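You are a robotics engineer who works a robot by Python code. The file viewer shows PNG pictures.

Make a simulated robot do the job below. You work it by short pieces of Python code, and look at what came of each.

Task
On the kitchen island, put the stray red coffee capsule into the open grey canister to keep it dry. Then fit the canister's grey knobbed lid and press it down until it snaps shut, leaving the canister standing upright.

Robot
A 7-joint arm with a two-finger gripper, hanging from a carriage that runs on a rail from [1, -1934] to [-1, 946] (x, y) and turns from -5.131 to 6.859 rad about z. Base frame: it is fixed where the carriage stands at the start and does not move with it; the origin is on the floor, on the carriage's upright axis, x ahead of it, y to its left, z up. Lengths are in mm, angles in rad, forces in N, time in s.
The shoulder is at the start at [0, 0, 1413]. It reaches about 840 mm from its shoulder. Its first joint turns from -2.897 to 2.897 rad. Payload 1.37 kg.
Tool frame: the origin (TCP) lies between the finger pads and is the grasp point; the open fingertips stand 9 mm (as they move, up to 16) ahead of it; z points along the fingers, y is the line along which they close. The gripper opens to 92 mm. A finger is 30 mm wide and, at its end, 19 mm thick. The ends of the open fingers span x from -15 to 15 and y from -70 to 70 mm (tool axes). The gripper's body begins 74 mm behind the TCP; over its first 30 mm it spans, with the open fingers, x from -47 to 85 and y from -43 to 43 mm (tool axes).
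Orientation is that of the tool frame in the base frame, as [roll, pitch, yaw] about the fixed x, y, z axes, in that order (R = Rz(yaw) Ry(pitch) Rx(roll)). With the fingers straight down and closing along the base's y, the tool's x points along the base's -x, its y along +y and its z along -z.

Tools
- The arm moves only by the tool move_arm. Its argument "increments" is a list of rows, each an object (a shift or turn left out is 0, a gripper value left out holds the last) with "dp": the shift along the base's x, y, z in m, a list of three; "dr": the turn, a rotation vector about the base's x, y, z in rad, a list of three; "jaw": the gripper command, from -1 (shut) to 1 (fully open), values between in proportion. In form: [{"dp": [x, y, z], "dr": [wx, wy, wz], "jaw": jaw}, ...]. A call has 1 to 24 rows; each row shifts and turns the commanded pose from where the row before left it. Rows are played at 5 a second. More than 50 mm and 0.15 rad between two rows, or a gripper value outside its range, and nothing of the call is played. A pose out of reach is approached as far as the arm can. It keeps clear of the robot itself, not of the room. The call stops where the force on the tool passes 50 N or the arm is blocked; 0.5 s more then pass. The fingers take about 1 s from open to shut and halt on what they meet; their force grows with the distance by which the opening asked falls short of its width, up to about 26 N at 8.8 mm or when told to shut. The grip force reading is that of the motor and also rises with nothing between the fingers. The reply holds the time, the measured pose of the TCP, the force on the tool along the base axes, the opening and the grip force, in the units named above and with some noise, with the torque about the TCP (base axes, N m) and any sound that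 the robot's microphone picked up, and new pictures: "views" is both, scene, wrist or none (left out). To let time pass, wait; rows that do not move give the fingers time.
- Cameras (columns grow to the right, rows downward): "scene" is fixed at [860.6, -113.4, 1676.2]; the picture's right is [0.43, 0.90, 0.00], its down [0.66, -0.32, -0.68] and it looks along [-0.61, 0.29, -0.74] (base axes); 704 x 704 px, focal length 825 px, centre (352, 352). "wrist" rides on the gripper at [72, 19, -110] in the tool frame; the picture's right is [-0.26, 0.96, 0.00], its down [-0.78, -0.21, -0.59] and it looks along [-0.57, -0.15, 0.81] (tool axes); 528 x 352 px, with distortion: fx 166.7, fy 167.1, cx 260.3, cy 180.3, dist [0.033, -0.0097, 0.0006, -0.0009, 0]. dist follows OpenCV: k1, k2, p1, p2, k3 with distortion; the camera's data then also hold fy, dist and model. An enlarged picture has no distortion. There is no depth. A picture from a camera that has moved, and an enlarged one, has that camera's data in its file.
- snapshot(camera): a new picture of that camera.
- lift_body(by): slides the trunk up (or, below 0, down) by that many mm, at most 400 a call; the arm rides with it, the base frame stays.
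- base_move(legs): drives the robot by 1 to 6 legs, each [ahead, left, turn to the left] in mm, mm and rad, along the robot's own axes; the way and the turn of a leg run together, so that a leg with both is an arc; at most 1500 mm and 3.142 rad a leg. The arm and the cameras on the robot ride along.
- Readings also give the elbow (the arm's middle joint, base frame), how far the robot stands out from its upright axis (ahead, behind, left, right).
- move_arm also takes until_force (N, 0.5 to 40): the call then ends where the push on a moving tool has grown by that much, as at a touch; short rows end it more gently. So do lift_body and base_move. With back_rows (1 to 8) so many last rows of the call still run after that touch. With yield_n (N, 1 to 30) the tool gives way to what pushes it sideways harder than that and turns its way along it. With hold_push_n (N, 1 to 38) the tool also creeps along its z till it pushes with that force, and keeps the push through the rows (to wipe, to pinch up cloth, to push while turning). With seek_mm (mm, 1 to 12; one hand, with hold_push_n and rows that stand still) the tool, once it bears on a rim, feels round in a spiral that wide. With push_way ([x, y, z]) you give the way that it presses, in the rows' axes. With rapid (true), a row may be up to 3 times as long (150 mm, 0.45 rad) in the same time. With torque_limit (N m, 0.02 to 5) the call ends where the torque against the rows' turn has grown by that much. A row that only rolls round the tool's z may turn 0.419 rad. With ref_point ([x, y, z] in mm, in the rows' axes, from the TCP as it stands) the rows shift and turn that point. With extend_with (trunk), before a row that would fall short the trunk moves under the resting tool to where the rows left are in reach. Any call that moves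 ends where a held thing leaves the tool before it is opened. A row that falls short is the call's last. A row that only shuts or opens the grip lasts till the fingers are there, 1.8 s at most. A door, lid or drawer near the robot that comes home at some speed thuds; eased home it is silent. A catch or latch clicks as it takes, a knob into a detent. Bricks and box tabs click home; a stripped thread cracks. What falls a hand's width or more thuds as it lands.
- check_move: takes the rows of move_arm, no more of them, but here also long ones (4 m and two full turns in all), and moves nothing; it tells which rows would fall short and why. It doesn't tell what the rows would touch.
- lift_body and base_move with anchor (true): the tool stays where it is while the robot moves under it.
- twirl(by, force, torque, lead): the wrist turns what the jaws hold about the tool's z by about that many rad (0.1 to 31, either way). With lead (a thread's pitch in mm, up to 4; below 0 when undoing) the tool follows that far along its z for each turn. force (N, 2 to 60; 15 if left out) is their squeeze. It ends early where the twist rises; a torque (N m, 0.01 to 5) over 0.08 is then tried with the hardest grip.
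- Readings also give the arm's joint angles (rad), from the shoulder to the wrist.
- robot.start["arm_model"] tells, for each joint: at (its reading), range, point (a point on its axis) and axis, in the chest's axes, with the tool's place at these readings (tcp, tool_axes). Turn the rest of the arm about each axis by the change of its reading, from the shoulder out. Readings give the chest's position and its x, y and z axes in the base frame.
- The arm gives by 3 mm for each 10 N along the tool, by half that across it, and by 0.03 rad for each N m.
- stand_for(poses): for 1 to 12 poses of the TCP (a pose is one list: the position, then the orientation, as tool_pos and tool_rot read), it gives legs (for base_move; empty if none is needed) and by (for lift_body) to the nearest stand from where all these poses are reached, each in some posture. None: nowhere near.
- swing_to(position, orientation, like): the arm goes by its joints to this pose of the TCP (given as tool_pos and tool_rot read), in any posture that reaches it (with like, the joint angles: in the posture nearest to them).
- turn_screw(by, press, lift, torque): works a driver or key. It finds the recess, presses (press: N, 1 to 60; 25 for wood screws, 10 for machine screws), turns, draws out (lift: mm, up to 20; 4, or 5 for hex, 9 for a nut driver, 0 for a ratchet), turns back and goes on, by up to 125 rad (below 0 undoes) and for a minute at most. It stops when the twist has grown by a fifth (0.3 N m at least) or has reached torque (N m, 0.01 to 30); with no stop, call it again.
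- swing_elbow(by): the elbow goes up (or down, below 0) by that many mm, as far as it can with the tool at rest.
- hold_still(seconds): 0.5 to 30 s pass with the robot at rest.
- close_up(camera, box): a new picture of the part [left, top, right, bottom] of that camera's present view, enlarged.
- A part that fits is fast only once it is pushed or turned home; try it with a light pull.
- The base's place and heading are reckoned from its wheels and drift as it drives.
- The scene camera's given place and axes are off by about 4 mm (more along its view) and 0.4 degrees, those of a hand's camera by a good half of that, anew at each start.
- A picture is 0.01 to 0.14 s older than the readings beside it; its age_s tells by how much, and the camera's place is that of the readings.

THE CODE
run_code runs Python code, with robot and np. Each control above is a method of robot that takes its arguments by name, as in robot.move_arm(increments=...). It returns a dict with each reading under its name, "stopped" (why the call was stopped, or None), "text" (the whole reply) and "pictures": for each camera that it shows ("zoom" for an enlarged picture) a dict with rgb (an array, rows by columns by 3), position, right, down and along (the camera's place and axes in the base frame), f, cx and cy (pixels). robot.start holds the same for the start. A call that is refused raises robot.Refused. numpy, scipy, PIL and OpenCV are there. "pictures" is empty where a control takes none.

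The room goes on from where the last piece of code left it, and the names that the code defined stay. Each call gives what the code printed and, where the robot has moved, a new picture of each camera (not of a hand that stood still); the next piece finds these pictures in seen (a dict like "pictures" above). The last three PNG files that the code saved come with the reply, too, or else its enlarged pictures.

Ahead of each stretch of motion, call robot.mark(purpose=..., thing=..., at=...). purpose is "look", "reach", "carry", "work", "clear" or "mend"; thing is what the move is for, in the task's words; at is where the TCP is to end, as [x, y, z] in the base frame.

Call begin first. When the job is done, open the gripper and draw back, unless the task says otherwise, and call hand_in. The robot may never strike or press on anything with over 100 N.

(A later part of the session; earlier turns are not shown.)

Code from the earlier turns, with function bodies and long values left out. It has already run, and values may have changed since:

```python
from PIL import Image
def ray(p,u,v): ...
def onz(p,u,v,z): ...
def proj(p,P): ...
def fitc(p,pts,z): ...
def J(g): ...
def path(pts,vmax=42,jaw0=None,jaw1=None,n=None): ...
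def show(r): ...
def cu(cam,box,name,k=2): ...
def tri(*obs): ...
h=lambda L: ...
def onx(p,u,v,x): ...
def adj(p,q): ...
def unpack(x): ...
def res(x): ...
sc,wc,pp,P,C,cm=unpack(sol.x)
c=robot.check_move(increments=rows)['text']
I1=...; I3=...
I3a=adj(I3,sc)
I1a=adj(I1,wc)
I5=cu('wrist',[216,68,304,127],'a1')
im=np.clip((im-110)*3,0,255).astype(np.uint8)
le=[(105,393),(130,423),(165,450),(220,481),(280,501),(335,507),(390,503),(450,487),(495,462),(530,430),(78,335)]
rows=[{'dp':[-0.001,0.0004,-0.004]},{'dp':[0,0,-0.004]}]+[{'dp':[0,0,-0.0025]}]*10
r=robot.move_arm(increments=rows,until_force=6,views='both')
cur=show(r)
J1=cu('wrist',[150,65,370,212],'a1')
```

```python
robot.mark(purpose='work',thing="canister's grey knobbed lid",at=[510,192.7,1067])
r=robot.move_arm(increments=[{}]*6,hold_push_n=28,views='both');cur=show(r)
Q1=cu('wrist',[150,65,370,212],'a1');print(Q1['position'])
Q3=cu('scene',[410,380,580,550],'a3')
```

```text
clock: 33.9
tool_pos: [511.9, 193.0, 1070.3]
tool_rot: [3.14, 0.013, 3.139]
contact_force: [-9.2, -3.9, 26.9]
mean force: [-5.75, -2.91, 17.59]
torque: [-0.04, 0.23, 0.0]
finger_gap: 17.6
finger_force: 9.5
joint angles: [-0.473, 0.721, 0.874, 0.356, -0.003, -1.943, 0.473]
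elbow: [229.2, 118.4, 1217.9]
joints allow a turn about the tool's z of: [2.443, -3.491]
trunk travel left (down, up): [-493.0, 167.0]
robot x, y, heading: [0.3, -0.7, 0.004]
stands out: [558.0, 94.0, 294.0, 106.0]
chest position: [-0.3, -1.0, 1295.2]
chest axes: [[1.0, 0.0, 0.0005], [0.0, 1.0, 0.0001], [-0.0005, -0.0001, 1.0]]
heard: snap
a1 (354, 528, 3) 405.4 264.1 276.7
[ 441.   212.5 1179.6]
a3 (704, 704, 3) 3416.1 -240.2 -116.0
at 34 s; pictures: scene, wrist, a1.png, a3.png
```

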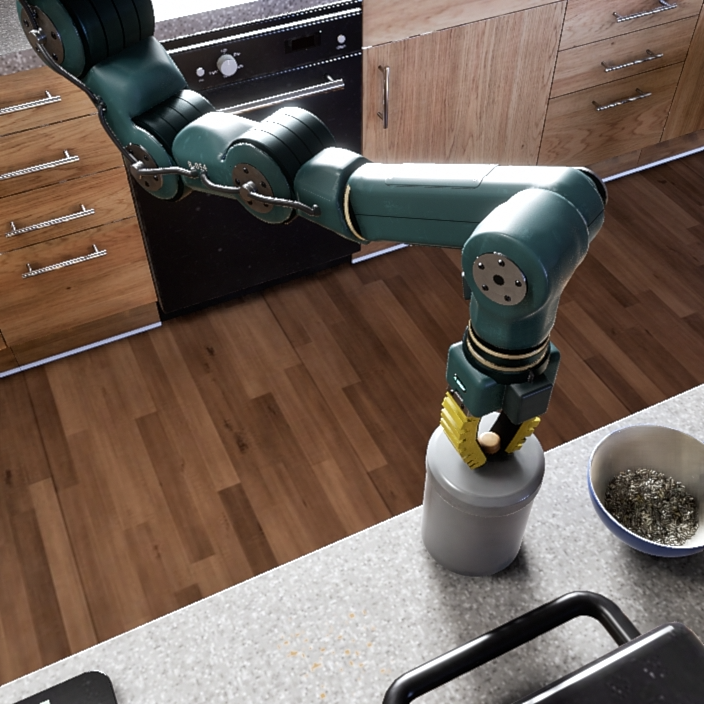

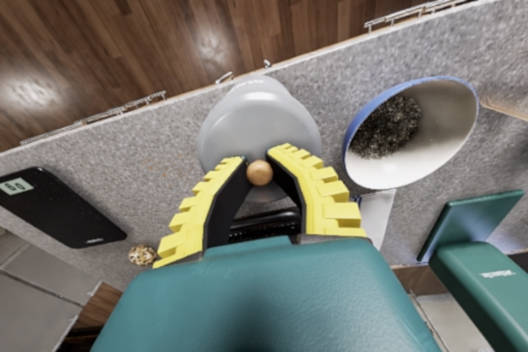

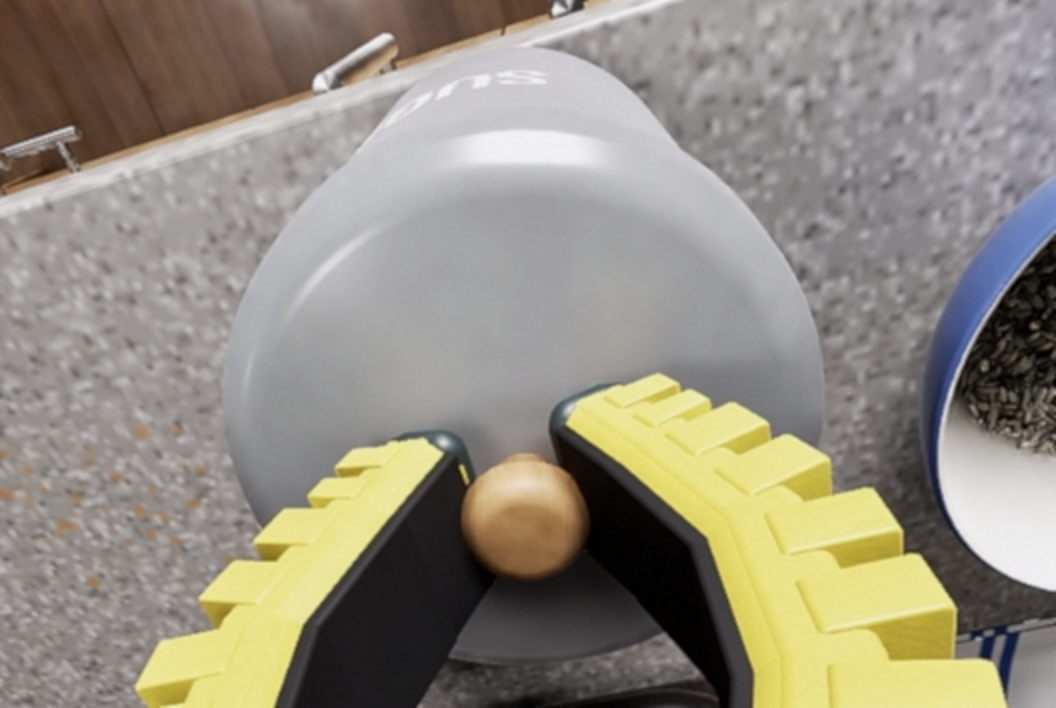

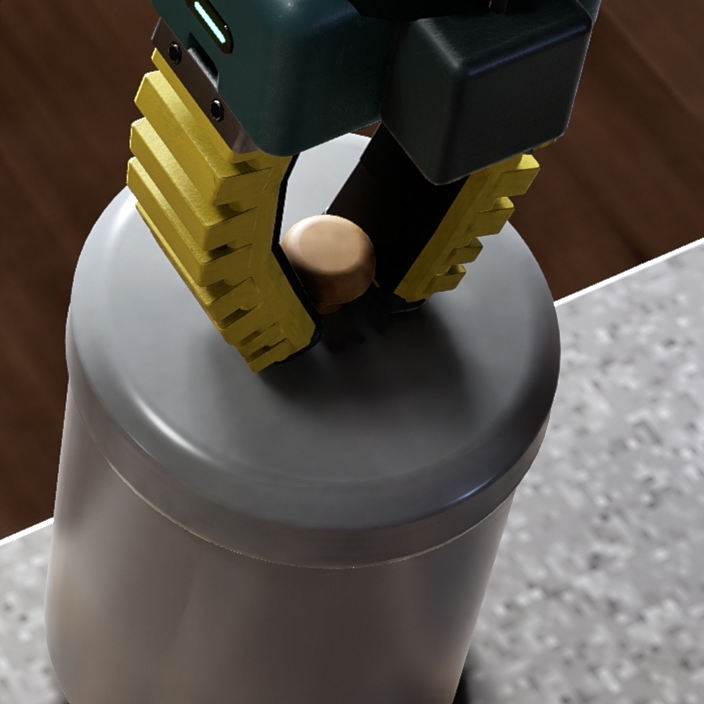

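```python
robot.mark(purpose='work',thing="canister's grey knobbed lid",at=[510.5,192.7,1075])
r=robot.move_arm(increments=[{'dp':[0,0,0.003]},{'dp':[0,0,0.003]},{'dp':[0,0,0.002]}]);cur=show(r)
if r['contact_force'][2]>1.5:
    up=min(0.007,0.003+r['contact_force'][2]*0.0004)
    r=robot.move_arm(increments=[{'dp':[0,0,up/3]}]*3+[{},{},{}]);cur=show(r)
T1=cu('wrist',[150,65,370,212],'a1');print(T1['position'])
T3=cu('scene',[392,400,572,590],'a3')
```

```text
clock: 34.6
tool_pos: [511.6, 192.8, 1070.8]
tool_rot: [3.14, 0.011, 3.139]
contact_force: [-2.1, -3.5, 14.9]
torque: [-0.05, 0.06, 0.04]
finger_gap: 16.7
finger_force: 7.7
joint angles: [-0.473, 0.723, 0.874, 0.356, -0.002, -1.944, 0.473]
elbow: [229.7, 115.1, 1217.3]
joints allow a turn about the tool's z of: [2.443, -3.491]
trunk travel left (down, up): [-493.0, 167.0]
robot x, y, heading: [0.3, -0.7, 0.004]
stands out: [558.0, 94.0, 294.0, 106.0]
chest position: [-0.3, -1.1, 1295.0]
chest axes: [[1.0, -0.0001, 0.0005], [0.0001, 1.0, -0.0001], [-0.0005, 0.0001, 1.0]]
clock: 35.9
tool_pos: [510.0, 193.3, 1070.4]
tool_rot: [-3.141, 0.006, -3.141]
contact_force: [1.6, -1.2, 2.9]
mean force: [1.19, -1.51, 3.2]
torque: [0.01, 0.02, -0.02]
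finger_gap: 16.8
finger_force: 5.3
joint angles: [-0.475, 0.728, 0.873, 0.353, -0.002, -1.948, 0.475]
elbow: [230.0, 117.1, 1214.6]
joints allow a turn about the tool's z of: [2.443, -3.491]
trunk travel left (down, up): [-493.0, 167.0]
robot x, y, heading: [0.3, -0.7, 0.004]
stands out: [557.0, 94.0, 295.0, 106.0]
chest position: [-0.5, -1.1, 1295.1]
chest axes: [[1.0, 0.0, 0.0003], [0.0, 1.0, -0.0001], [-0.0003, 0.0001, 1.0]]
a1 (354, 528, 3) 405.4 264.1 276.7
[ 439.2  213.2 1181.5]
a3 (704, 704, 3) 3056.5 -129.7 -177.9
at 36 s; pictures: scene, wrist, a1.png, a3.png
```

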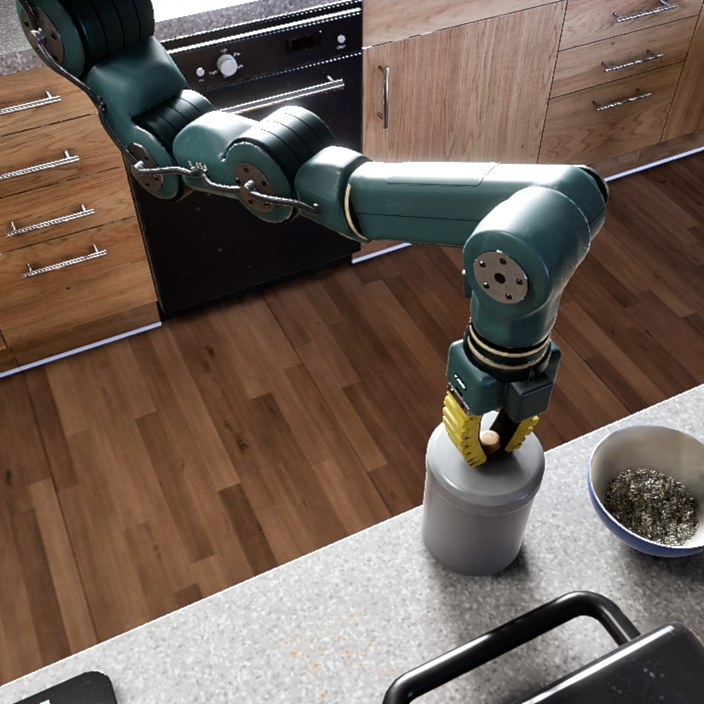

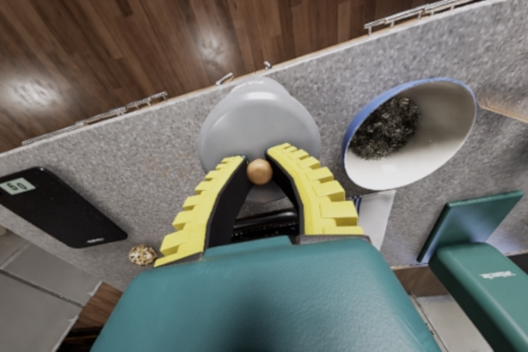

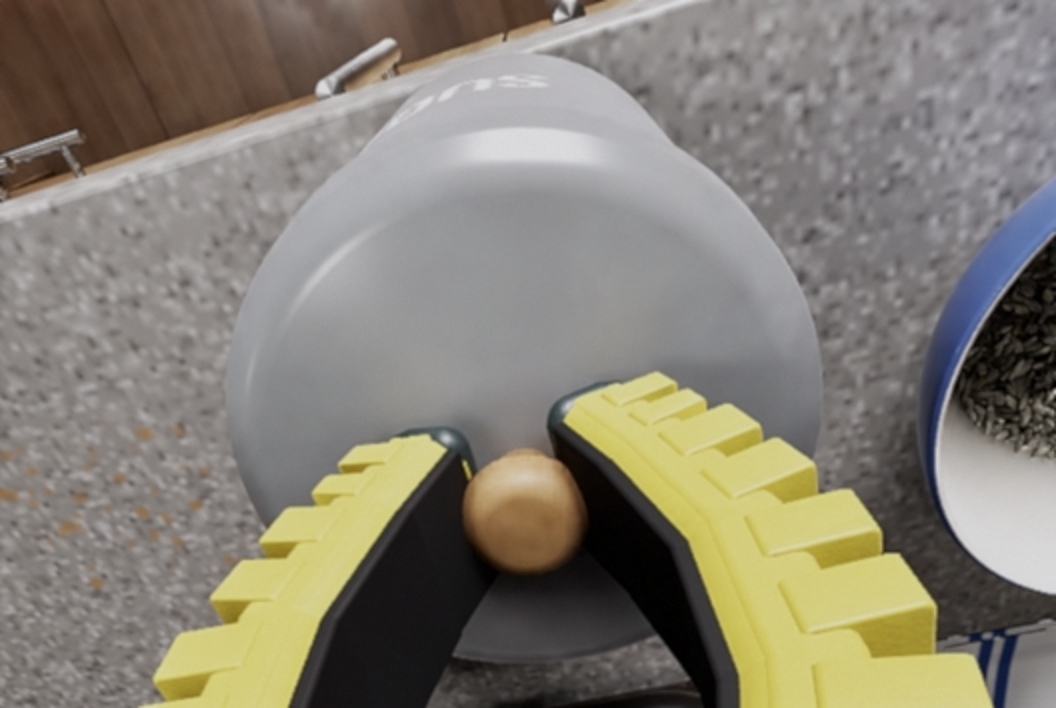

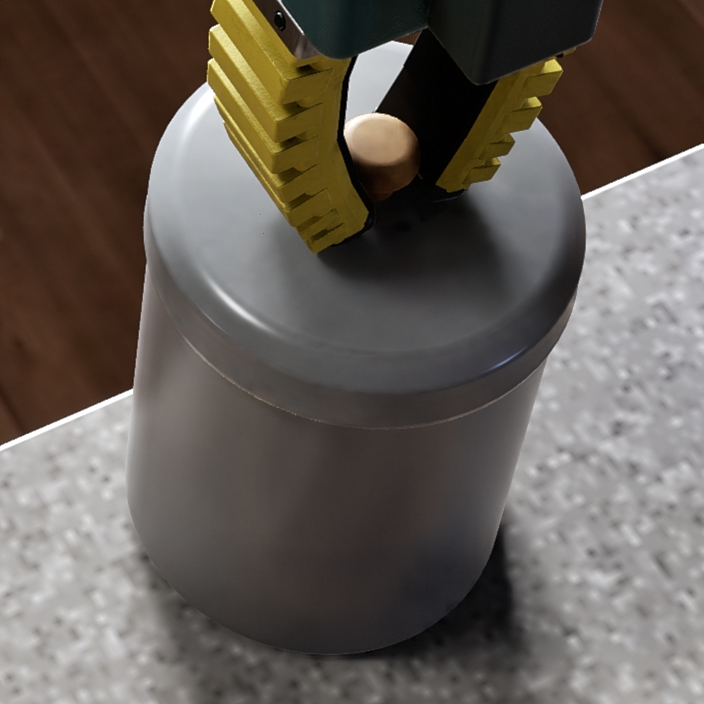

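```python
r=robot.move_arm(increments=[{'dp':[0,0,0.002]}]*3+[{},{},{}]);cur=show(r)
U1=cu('wrist',[150,65,370,212],'a1');print(U1['position'])
U3=cu('scene',[392,400,572,590],'a3')
g=lambda p:p['rgb'].astype(float).mean(2)
Image.fromarray(np.clip(128+(g(U3)-g(T3))*4,0,255).astype(np.uint8)).save('a2.png')
```

```text
clock: 37.2
tool_pos: [510.6, 193.3, 1075.2]
tool_rot: [-3.141, 0.002, -3.141]
contact_force: [0.9, 0.4, -0.3]
mean force: [0.57, 0.14, -0.68]
torque: [0.0, 0.03, -0.01]
finger_gap: 14.6
finger_force: 4.6
joint angles: [-0.473, 0.737, 0.873, 0.351, -0.002, -1.958, 0.471]
elbow: [231.9, 115.4, 1219.2]
joints allow a turn about the tool's z of: [2.443, -3.491]
trunk travel left (down, up): [-493.0, 167.0]
robot x, y, heading: [0.3, -0.7, 0.004]
stands out: [557.0, 94.0, 294.0, 106.0]
chest position: [-0.7, -1.0, 1295.1]
chest axes: [[1.0, 0.0, 0.0], [0.0, 1.0, 0.0], [0.0, 0.0, 1.0]]
heard: pop
a1 (354, 528, 3) 405.4 264.1 276.7
[ 439.9  212.5 1186.5]
a3 (704, 704, 3) 3056.5 -129.7 -177.9
at 37 s; pictures: scene, wrist, a1.png, a3.png, a2.png
```

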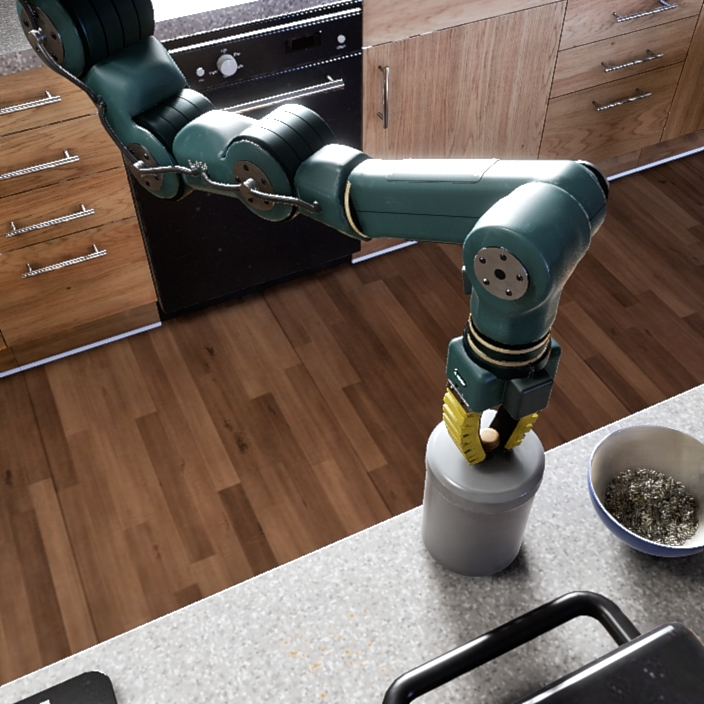

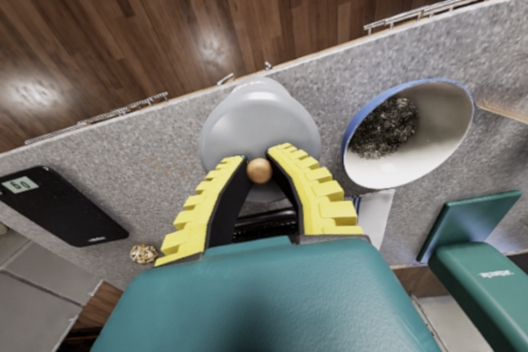

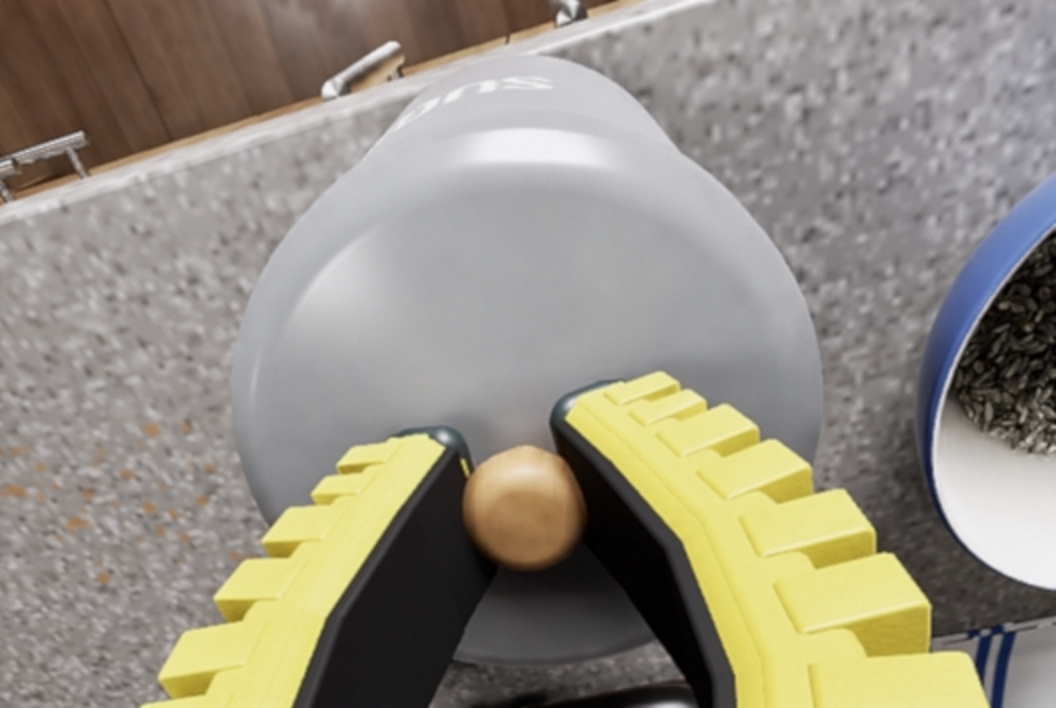

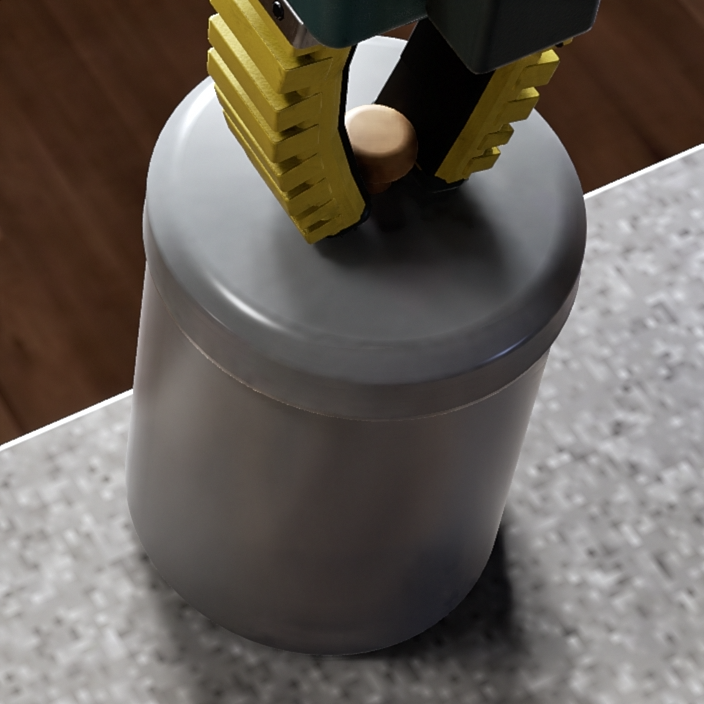

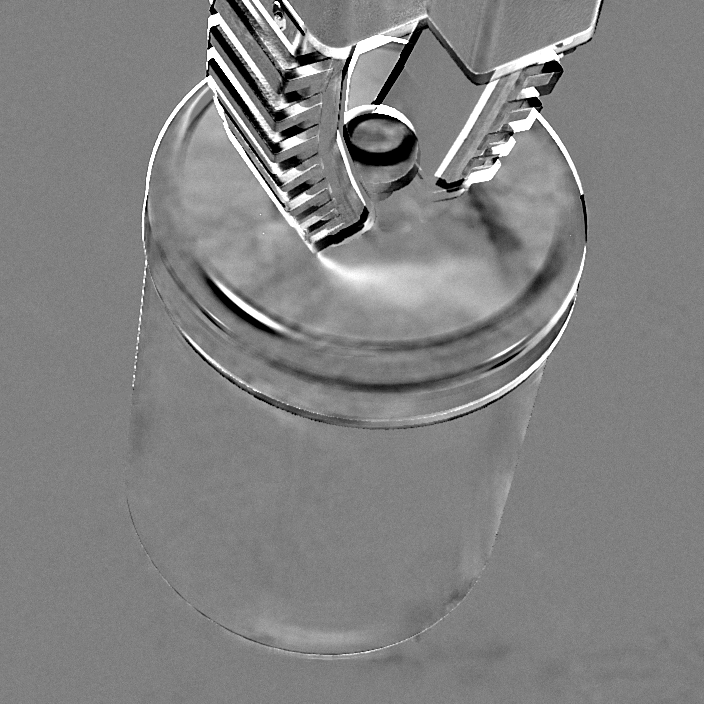

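```python
robot.mark(purpose='mend',thing="canister's grey knobbed lid",at=[510.5,193,1091])
r=robot.move_arm(increments=[{'dp':[0,0,z/1000]} for z in (3,5,5,3)]+[{},{}]);cur=show(r)
V1=cu('wrist',[150,65,370,212],'a1');print(V1['position'])
V5=cu('wrist',[216,68,304,127],'a2')
V3=cu('scene',[410,380,580,550],'a3')
```

```text
clock: 38.5
tool_pos: [511.4, 193.4, 1089.8]
tool_rot: [-3.141, 0.002, -3.141]
contact_force: [-1.3, 1.0, 0.0]
mean force: [-0.28, 0.3, -0.7]
torque: [-0.02, 0.04, -0.03]
finger_gap: 14.6
finger_force: 4.4
joint angles: [-0.473, 0.763, 0.876, 0.346, 0.0, -1.984, 0.473]
elbow: [232.8, 121.6, 1227.7]
joints allow a turn about the tool's z of: [2.443, -3.491]
trunk travel left (down, up): [-493.0, 167.0]
robot x, y, heading: [0.3, -0.7, 0.004]
stands out: [557.0, 94.0, 295.0, 106.0]
chest position: [-0.7, -1.0, 1295.1]
chest axes: [[1.0, 0.0, 0.0], [0.0, 1.0, 0.0], [0.0, 0.0, 1.0]]
a1 (354, 528, 3) 405.4 264.1 276.7
[ 438.7  212.9 1200.8]
a2 (354, 528, 3) 1004.5 265.4 670.0
a3 (704, 704, 3) 3416.1 -240.2 -116.0
at 39 s; pictures: scene, wrist, a1.png, a2.png, a3.png
```

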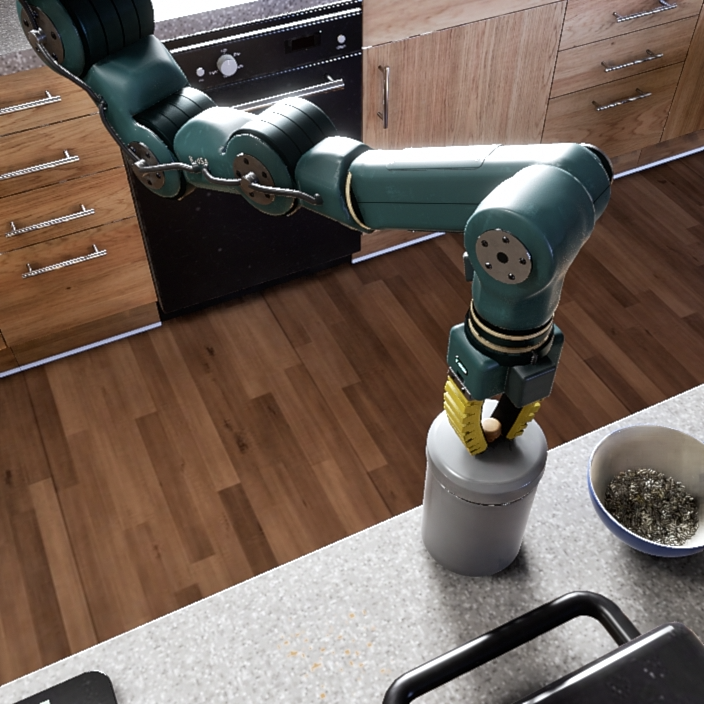

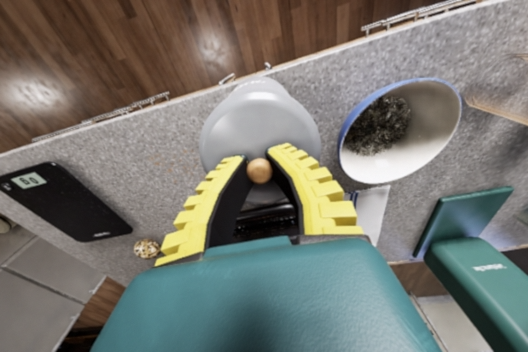

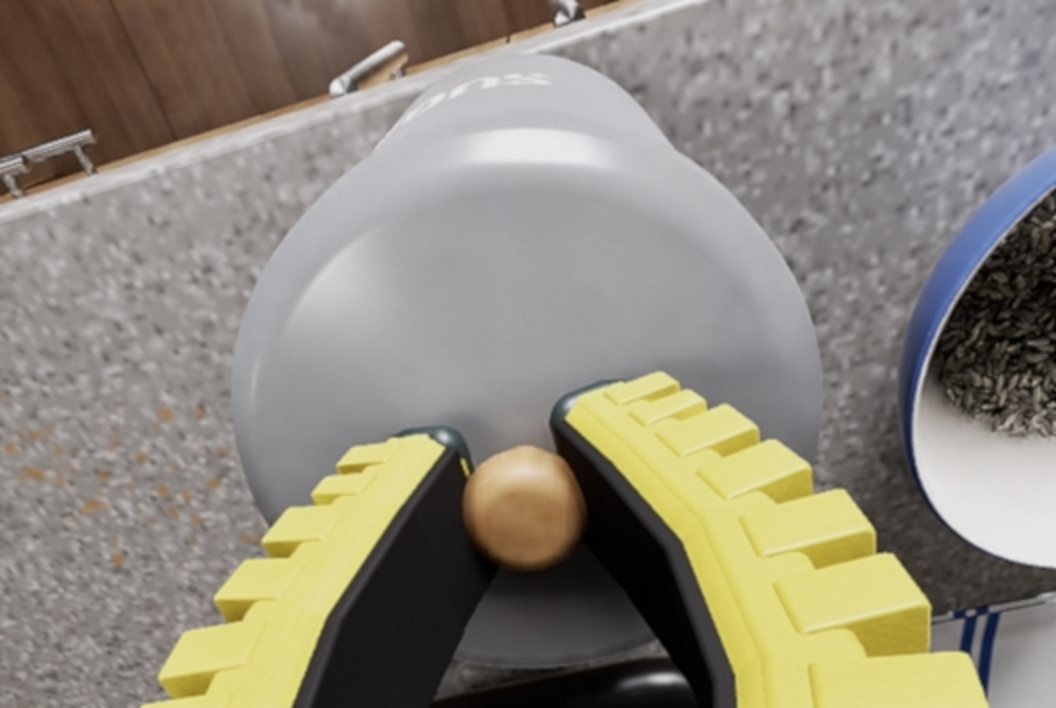

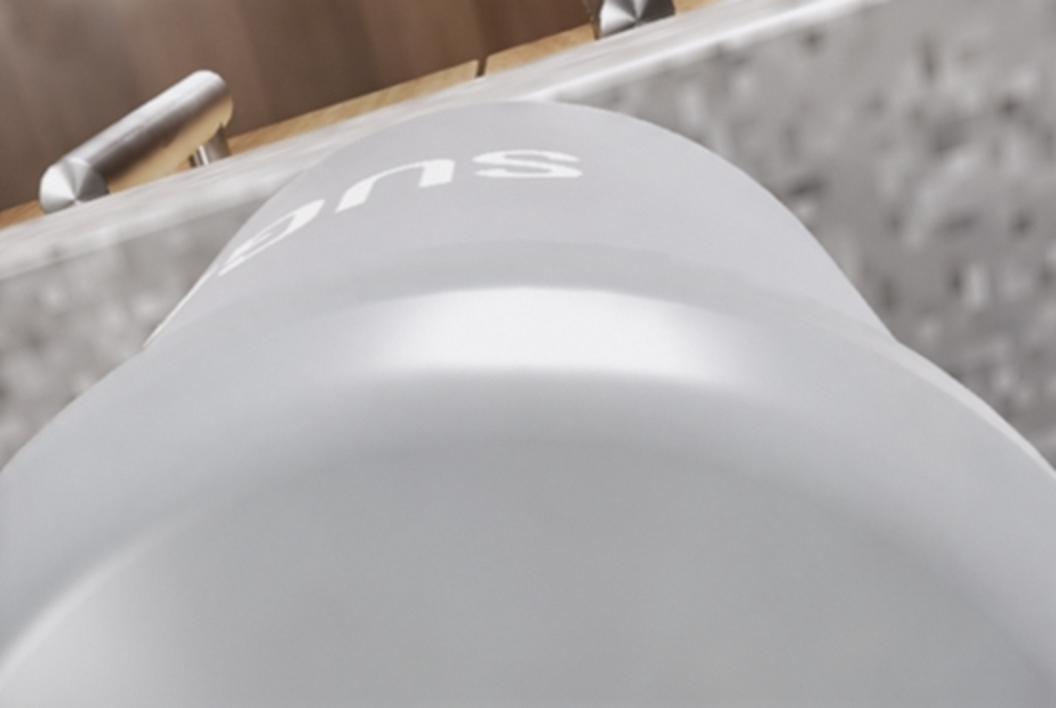

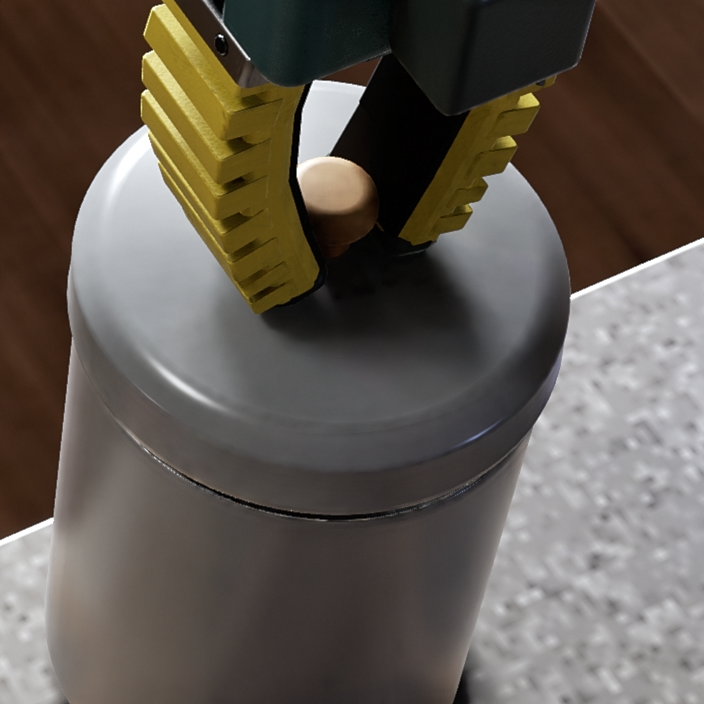

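```python
robot.mark(purpose='work',thing="canister's grey knobbed lid",at=[510.3,192.8,1068])
rows=[{'dp':[0,-0.0003,-0.004]}]+[{'dp':[0,0,-0.004]}]*3+[{'dp':[0,0,-0.0025]}]*5
r=robot.move_arm(increments=rows,until_force=5);cur=show(r)
X3=cu('scene',[392,400,572,590],'a2')
if r['stopped'] and cur[2]<1073.5:
    rows=[{'dp':[-0.00033,-0.00013,-0.003]}]*6+[{}]*4
    r=robot.move_arm(increments=rows);cur=show(r)
    Y1=cu('wrist',[150,65,370,212],'a1');print(Y1['position'])
    Y3=cu('scene',[392,400,572,590],'a3')
```

```text
clock: 40.5
tool_pos: [510.2, 192.1, 1073.8]
tool_rot: [-3.141, 0.002, -3.141]
contact_force: [0.2, 0.5, -0.2]
torque: [-0.03, -0.02, 0.0]
finger_gap: 14.6
finger_force: 4.8
joint angles: [-0.471, 0.73, 0.873, 0.356, 0.0, -1.955, 0.471]
elbow: [228.1, 116.4, 1217.4]
joints allow a turn about the tool's z of: [2.443, -3.491]
trunk travel left (down, up): [-493.0, 167.0]
robot x, y, heading: [0.3, -0.7, 0.004]
stands out: [557.0, 94.0, 294.0, 106.0]
chest position: [-0.7, -1.0, 1295.0]
chest axes: [[1.0, 0.0, 0.0001], [0.0, 1.0, 0.0], [-0.0001, 0.0, 1.0]]
heard: snap
stopped in row 8: the force on the tool changed by as much as was asked; the commanded pose now lies on the row's line, as far along as the tool got
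a2 (704, 704, 3) 3056.5 -129.7 -177.9
at 41 s; pictures: scene, wrist, a2.png
```

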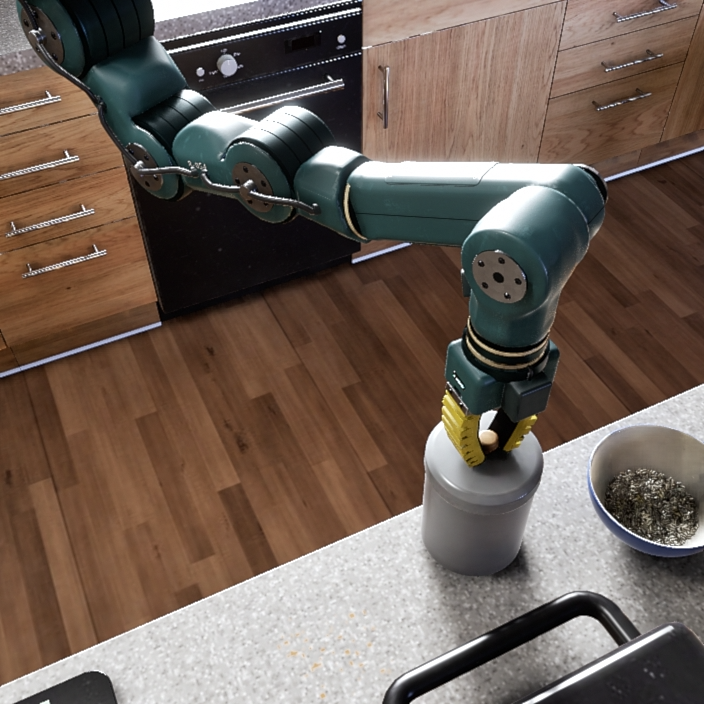

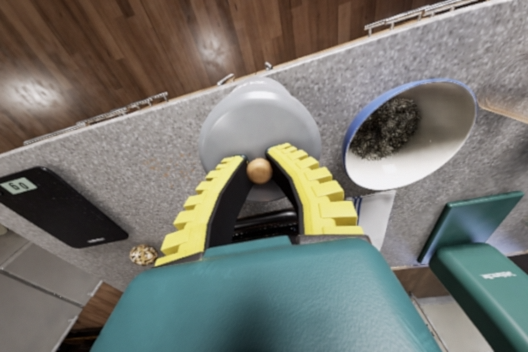

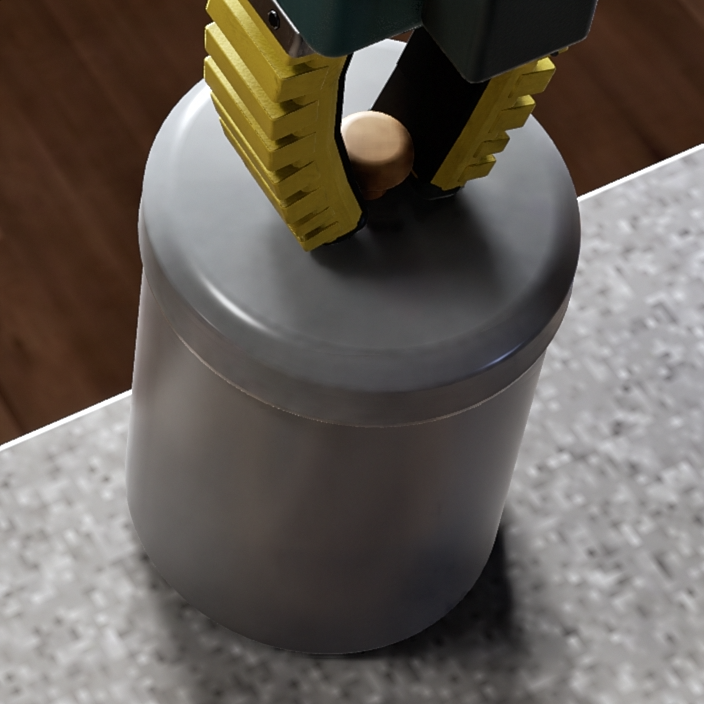

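```python
Xa=adj(X3,sc)
eT=[(176,325),(200,355),(235,384),(290,412),(340,425),(390,429),(450,418),(505,393),(543,362)]
eX=[(172,322),(196,352),(231,381),(286,409),(336,423),(386,427),(446,415),(500,391),(540,358)]
for z in (1029,1030,1031): print(z,fitc(Xa,eT,z),fitc(Xa,eX,z))
X1=cu('wrist',[150,65,370,212],'a1')
print('knob now',tri((Xa,377,151),(adj(X1,wc),524/2,510/2)),'before',tri((Xa,383,153),(adj(T1,wc),524/2,512/2)))
X4=cu('scene',[418,412,552,546],'a3')
Image.fromarray(np.clip(128+(g(X3)-g(T3))*4,0,255).astype(np.uint8)).save('a2.png')
```

```text
1029 (array([509.8, 193.1,  54.7]), np.float64(0.29)) (array([508.9, 192.5,  54.5]), np.float64(0.41))
1030 (array([510.3, 192.7,  54.6]), np.float64(0.29)) (array([509.4, 192.1,  54.5]), np.float64(0.41))
1031 (array([510.9, 192.2,  54.6]), np.float64(0.29)) (array([510. , 191.6,  54.4]), np.float64(0.41))
a1 (354, 528, 3) 405.4 264.1 276.7
knob now (array([ 509.2,  191.9, 1068.3]), [1.39, 1.39]) before (array([ 510.6,  193.6, 1068.2]), [0.64, 0.64])
a3 (704, 704, 3) 4333.8 -346.7 -315.2
at 41 s; pictures: a1.png, a3.png, a2.png
```

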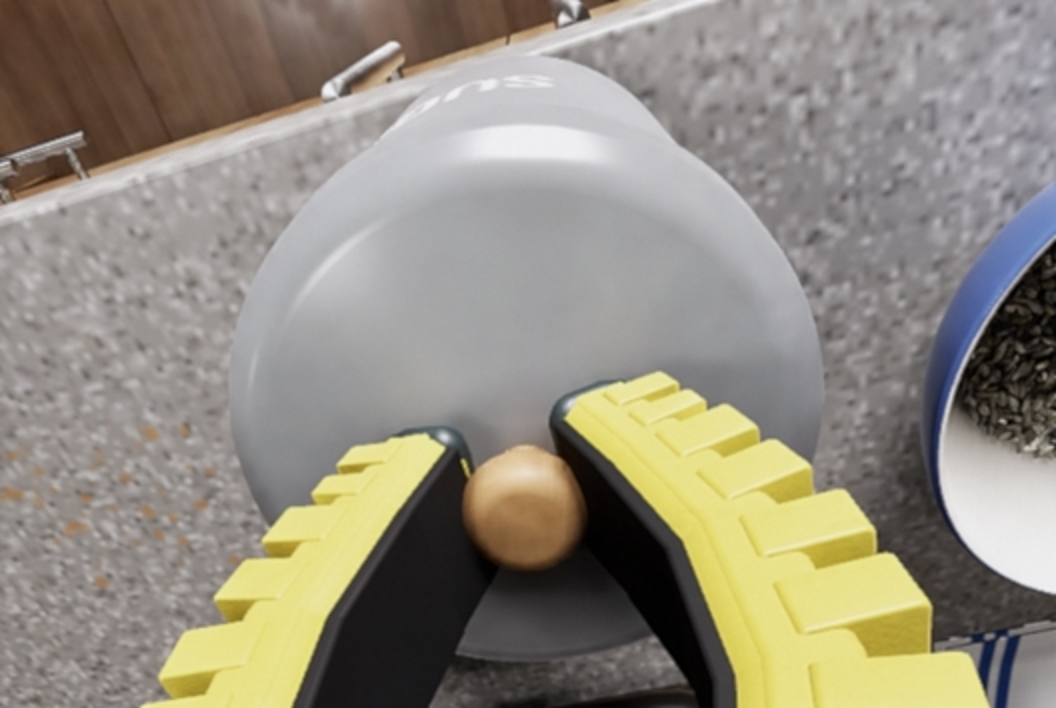

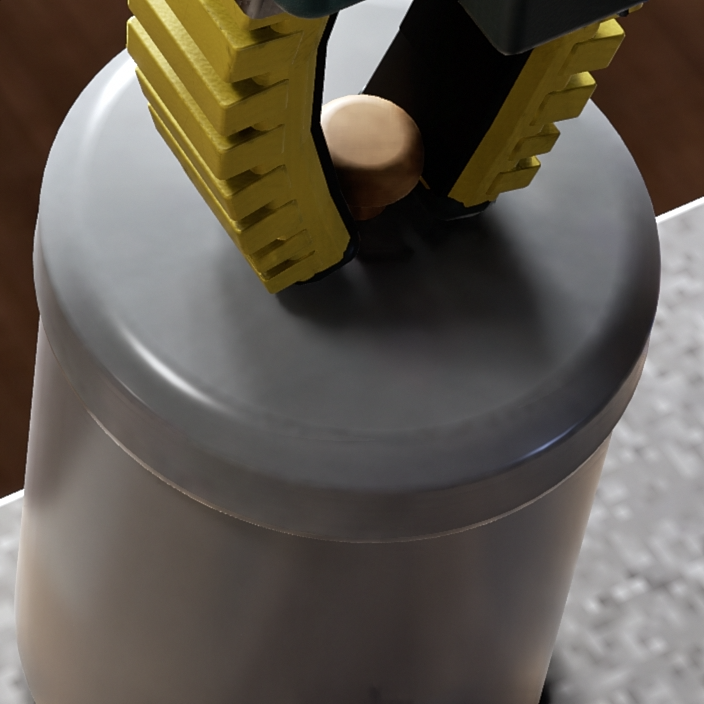

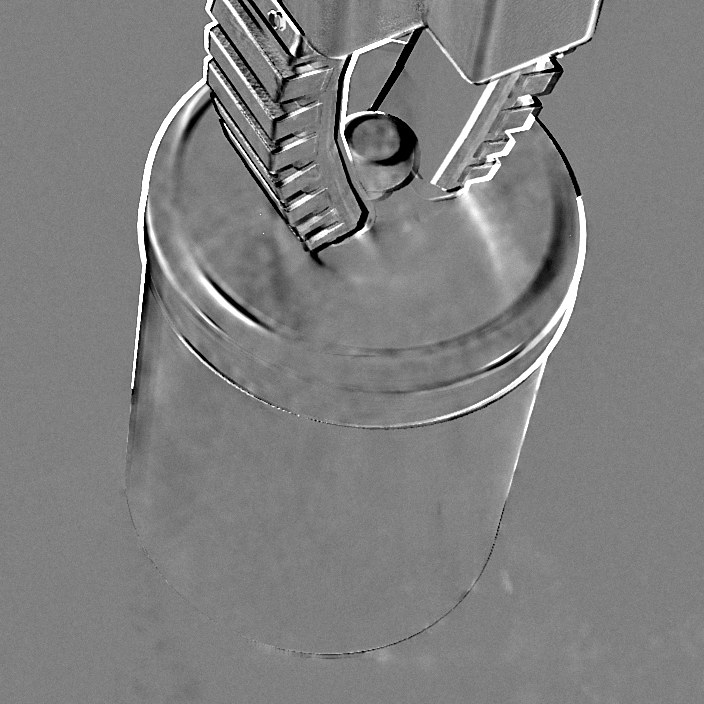

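```python
robot.mark(purpose='work',thing="canister's grey knobbed lid",at=[510.3,192.8,1070])
rows=[{'dp':[-0.0002,0.0,-0.003]}]*4+[{}]*3
r=robot.move_arm(increments=rows);cur=show(r)
Y3=cu('scene',[392,400,572,590],'a2')
robot.mark(purpose='clear',thing="canister's grey knobbed lid",at=[470,177,1130])
rows=[{'dp':[0.0004,0.0001,0.0037]}]*3+[{'jaw':J(56)}]
r=robot.move_arm(increments=rows);cur=show(r)
Y4=cu('scene',[392,400,572,590],'a3')
Y1=cu('wrist',[150,65,370,212],'a1')
back=path([cur,(509,192,1105),(470,177,1130)],vmax=30,jaw0=56,jaw1=92)
print(robot.check_move(increments=back)['text'])
```

```text
clock: 42.0
tool_pos: [512.2, 193.1, 1070.6]
tool_rot: [3.139, 0.01, -3.14]
contact_force: [-2.0, -2.2, 16.4]
mean force: [-1.1, -1.42, 16.28]
torque: [-0.07, 0.04, -0.03]
finger_gap: 16.0
finger_force: 7.0
joint angles: [-0.473, 0.716, 0.878, 0.365, -0.003, -1.948, 0.471]
elbow: [226.6, 116.2, 1217.5]
joints allow a turn about the tool's z of: [2.443, -3.491]
trunk travel left (down, up): [-493.0, 167.0]
robot x, y, heading: [0.3, -0.7, 0.004]
stands out: [558.0, 94.0, 294.0, 106.0]
chest position: [1.3, -0.3, 1294.4]
chest axes: [[1.0, 0.0, 0.0008], [0.0, 1.0, 0.0001], [-0.0008, -0.0001, 1.0]]
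a2 (704, 704, 3) 3056.5 -129.7 -177.9
clock: 43.3
tool_pos: [511.5, 193.4, 1074.6]
tool_rot: [-3.14, 0.007, -3.141]
contact_force: [0.9, 1.3, 5.3]
torque: [-0.18, 0.0, 0.01]
finger_gap: 56.0
finger_force: 1.4
joint angles: [-0.476, 0.737, 0.866, 0.356, -0.005, -1.955, 0.475]
elbow: [231.3, 119.7, 1218.3]
joints allow a turn about the tool's z of: [2.443, -3.491]
trunk travel left (down, up): [-493.0, 167.0]
robot x, y, heading: [0.3, -0.7, 0.004]
stands out: [558.0, 94.0, 296.0, 106.0]
chest position: [0.9, -0.2, 1294.4]
chest axes: [[1.0, 0.0001, 0.0003], [-0.0001, 1.0, 0.0002], [-0.0003, -0.0002, 1.0]]
a3 (704, 704, 3) 3056.5 -129.7 -177.9
a1 (354, 528, 3) 405.4 264.1 276.7
every row is in reach
at 43 s; pictures: scene, wrist, a2.png, a3.png, a1.png
```

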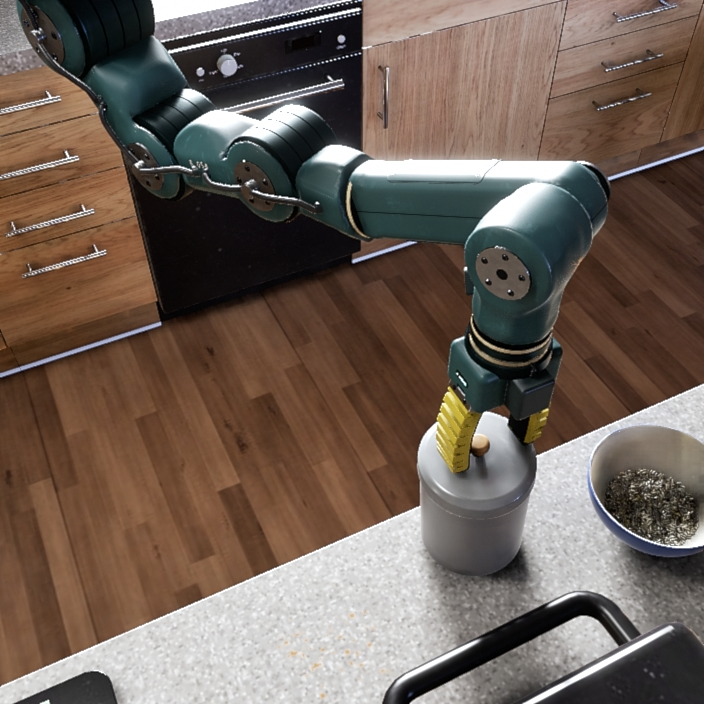

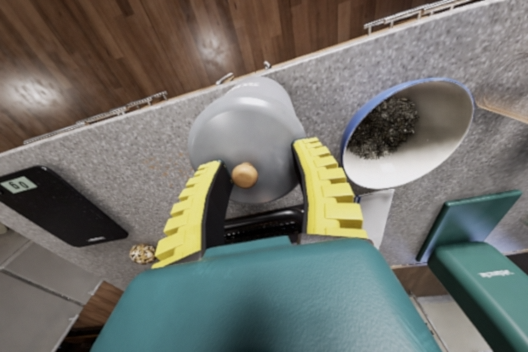

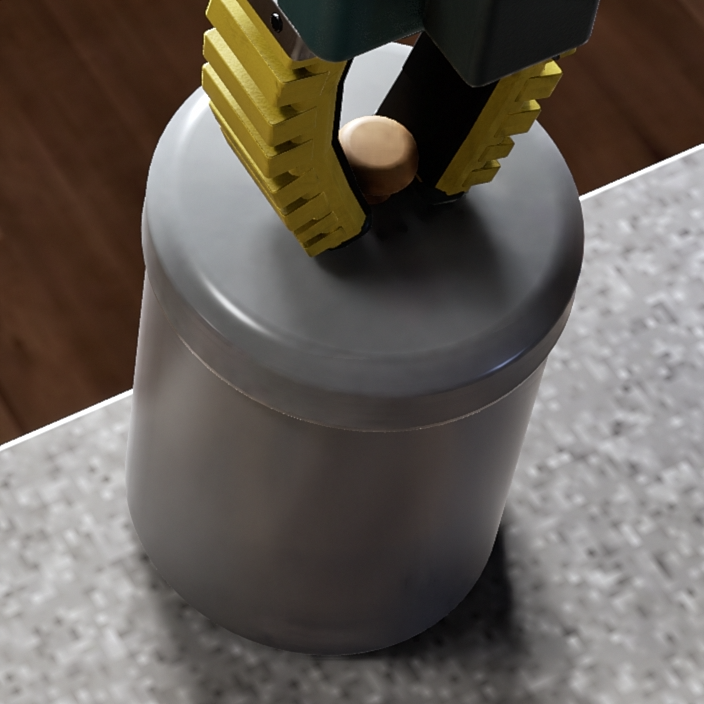

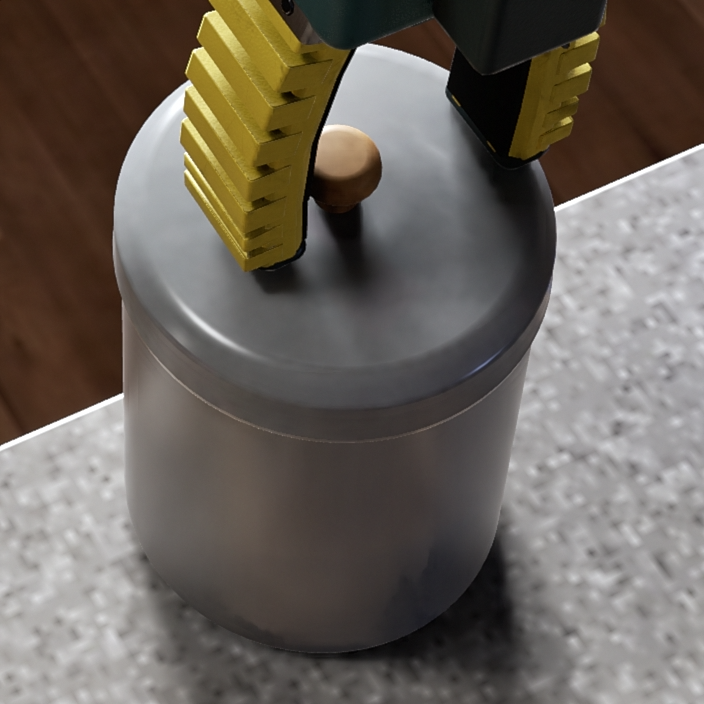

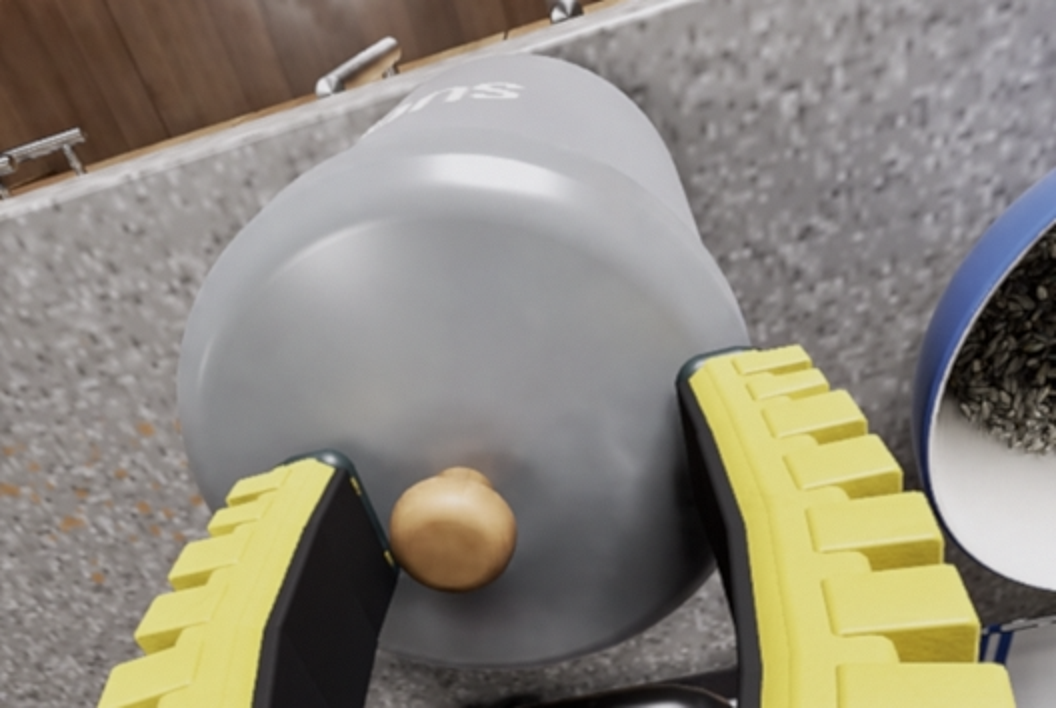

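```python
sh=onz(Xa,380,152,1068.2)-onz(Xa,345,165,1071.5);print(sh)
sh=np.clip(sh,-12,12)*0.95
robot.mark(purpose='mend',thing='grey canister',at=[float(511+sh[0]),float(193+sh[1]),1077])
rows=[{'dp':[sh[0]*w/1000,sh[1]*w/1000,z/1000]} for w,z in zip((.2,.3,.25,.15,.1),(0,0,.3,.4,.5))]+[{'dp':[0,0,0.002]},{'dp':[0,0,0.003]}]
r=robot.move_arm(increments=rows);cur=show(r)
if r['stopped'] is None and 'pop' not in r['text'].split('heard:')[-1].split('\n')[0] and abs(r['contact_force'][2])<2:
    robot.mark(purpose='clear',thing="canister's grey knobbed lid",at=[455,185,1135])
    back=path([cur,(cur[0]-2,cur[1]-1,1108),(455,185,1135)],vmax=30)
    for i,x in enumerate(back): x['jaw']=J(56) if i<2 else J(min(92,56+18*(i-1)))
    r=robot.move_arm(increments=back,views='both');cur=show(r)
ZF=cu('scene',[392,400,572,590],'a3')
ZW=cu('wrist',[150,65,370,212],'a1')
```

```text
[-1.4292 11.4523 -3.3   ]
clock: 45.2
tool_pos: [510.5, 204.1, 1078.1]
tool_rot: [-3.142, 0.005, -3.141]
contact_force: [0.1, -0.4, 1.2]
torque: [0.0, 0.01, -0.01]
finger_gap: 56.0
finger_force: 2.3
joint angles: [-0.492, 0.759, 0.852, 0.347, -0.002, -1.955, 0.49]
elbow: [231.2, 120.1, 1223.5]
joints allow a turn about the tool's z of: [2.443, -3.491]
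trunk travel left (down, up): [-493.0, 167.0]
robot x, y, heading: [0.3, -0.7, 0.004]
stands out: [556.0, 94.0, 305.0, 106.0]
chest position: [0.2, 0.1, 1294.4]
chest axes: [[1.0, 0.0, 0.0], [0.0, 1.0, 0.0], [0.0, 0.0, 1.0]]
clock: 46.6
tool_pos: [465.9, 188.8, 1132.6]
tool_rot: [-3.142, 0.007, 3.14]
contact_force: [-0.1, 0.4, 0.0]
torque: [0.03, -0.02, 0.03]
finger_gap: 91.3
finger_force: 0.1
joint angles: [-0.506, 0.618, 1.326, 0.089, -0.002, -2.028, 0.506]
elbow: [193.0, 108.1, 1259.0]
out of reach, approached as far as the arm can: row 5 (row 5: joint 4, 6 at its end (1 is at the shoulder); short by 7.0 mm and 0.0 rad)
joints allow a turn about the tool's z of: [2.443, -3.491]
trunk travel left (down, up): [-493.0, 167.0]
robot x, y, heading: [0.3, -0.7, 0.004]
stands out: [513.0, 94.0, 291.0, 106.0]
chest position: [0.3, 0.2, 1294.4]
chest axes: [[1.0, 0.0, 0.0001], [0.0, 1.0, 0.0001], [-0.0001, -0.0001, 1.0]]
a3 (704, 704, 3) 3056.5 -129.7 -177.9
a1 (354, 528, 3) 405.4 264.1 276.7
at 47 s; pictures: scene, wrist, a3.png, a1.png
```

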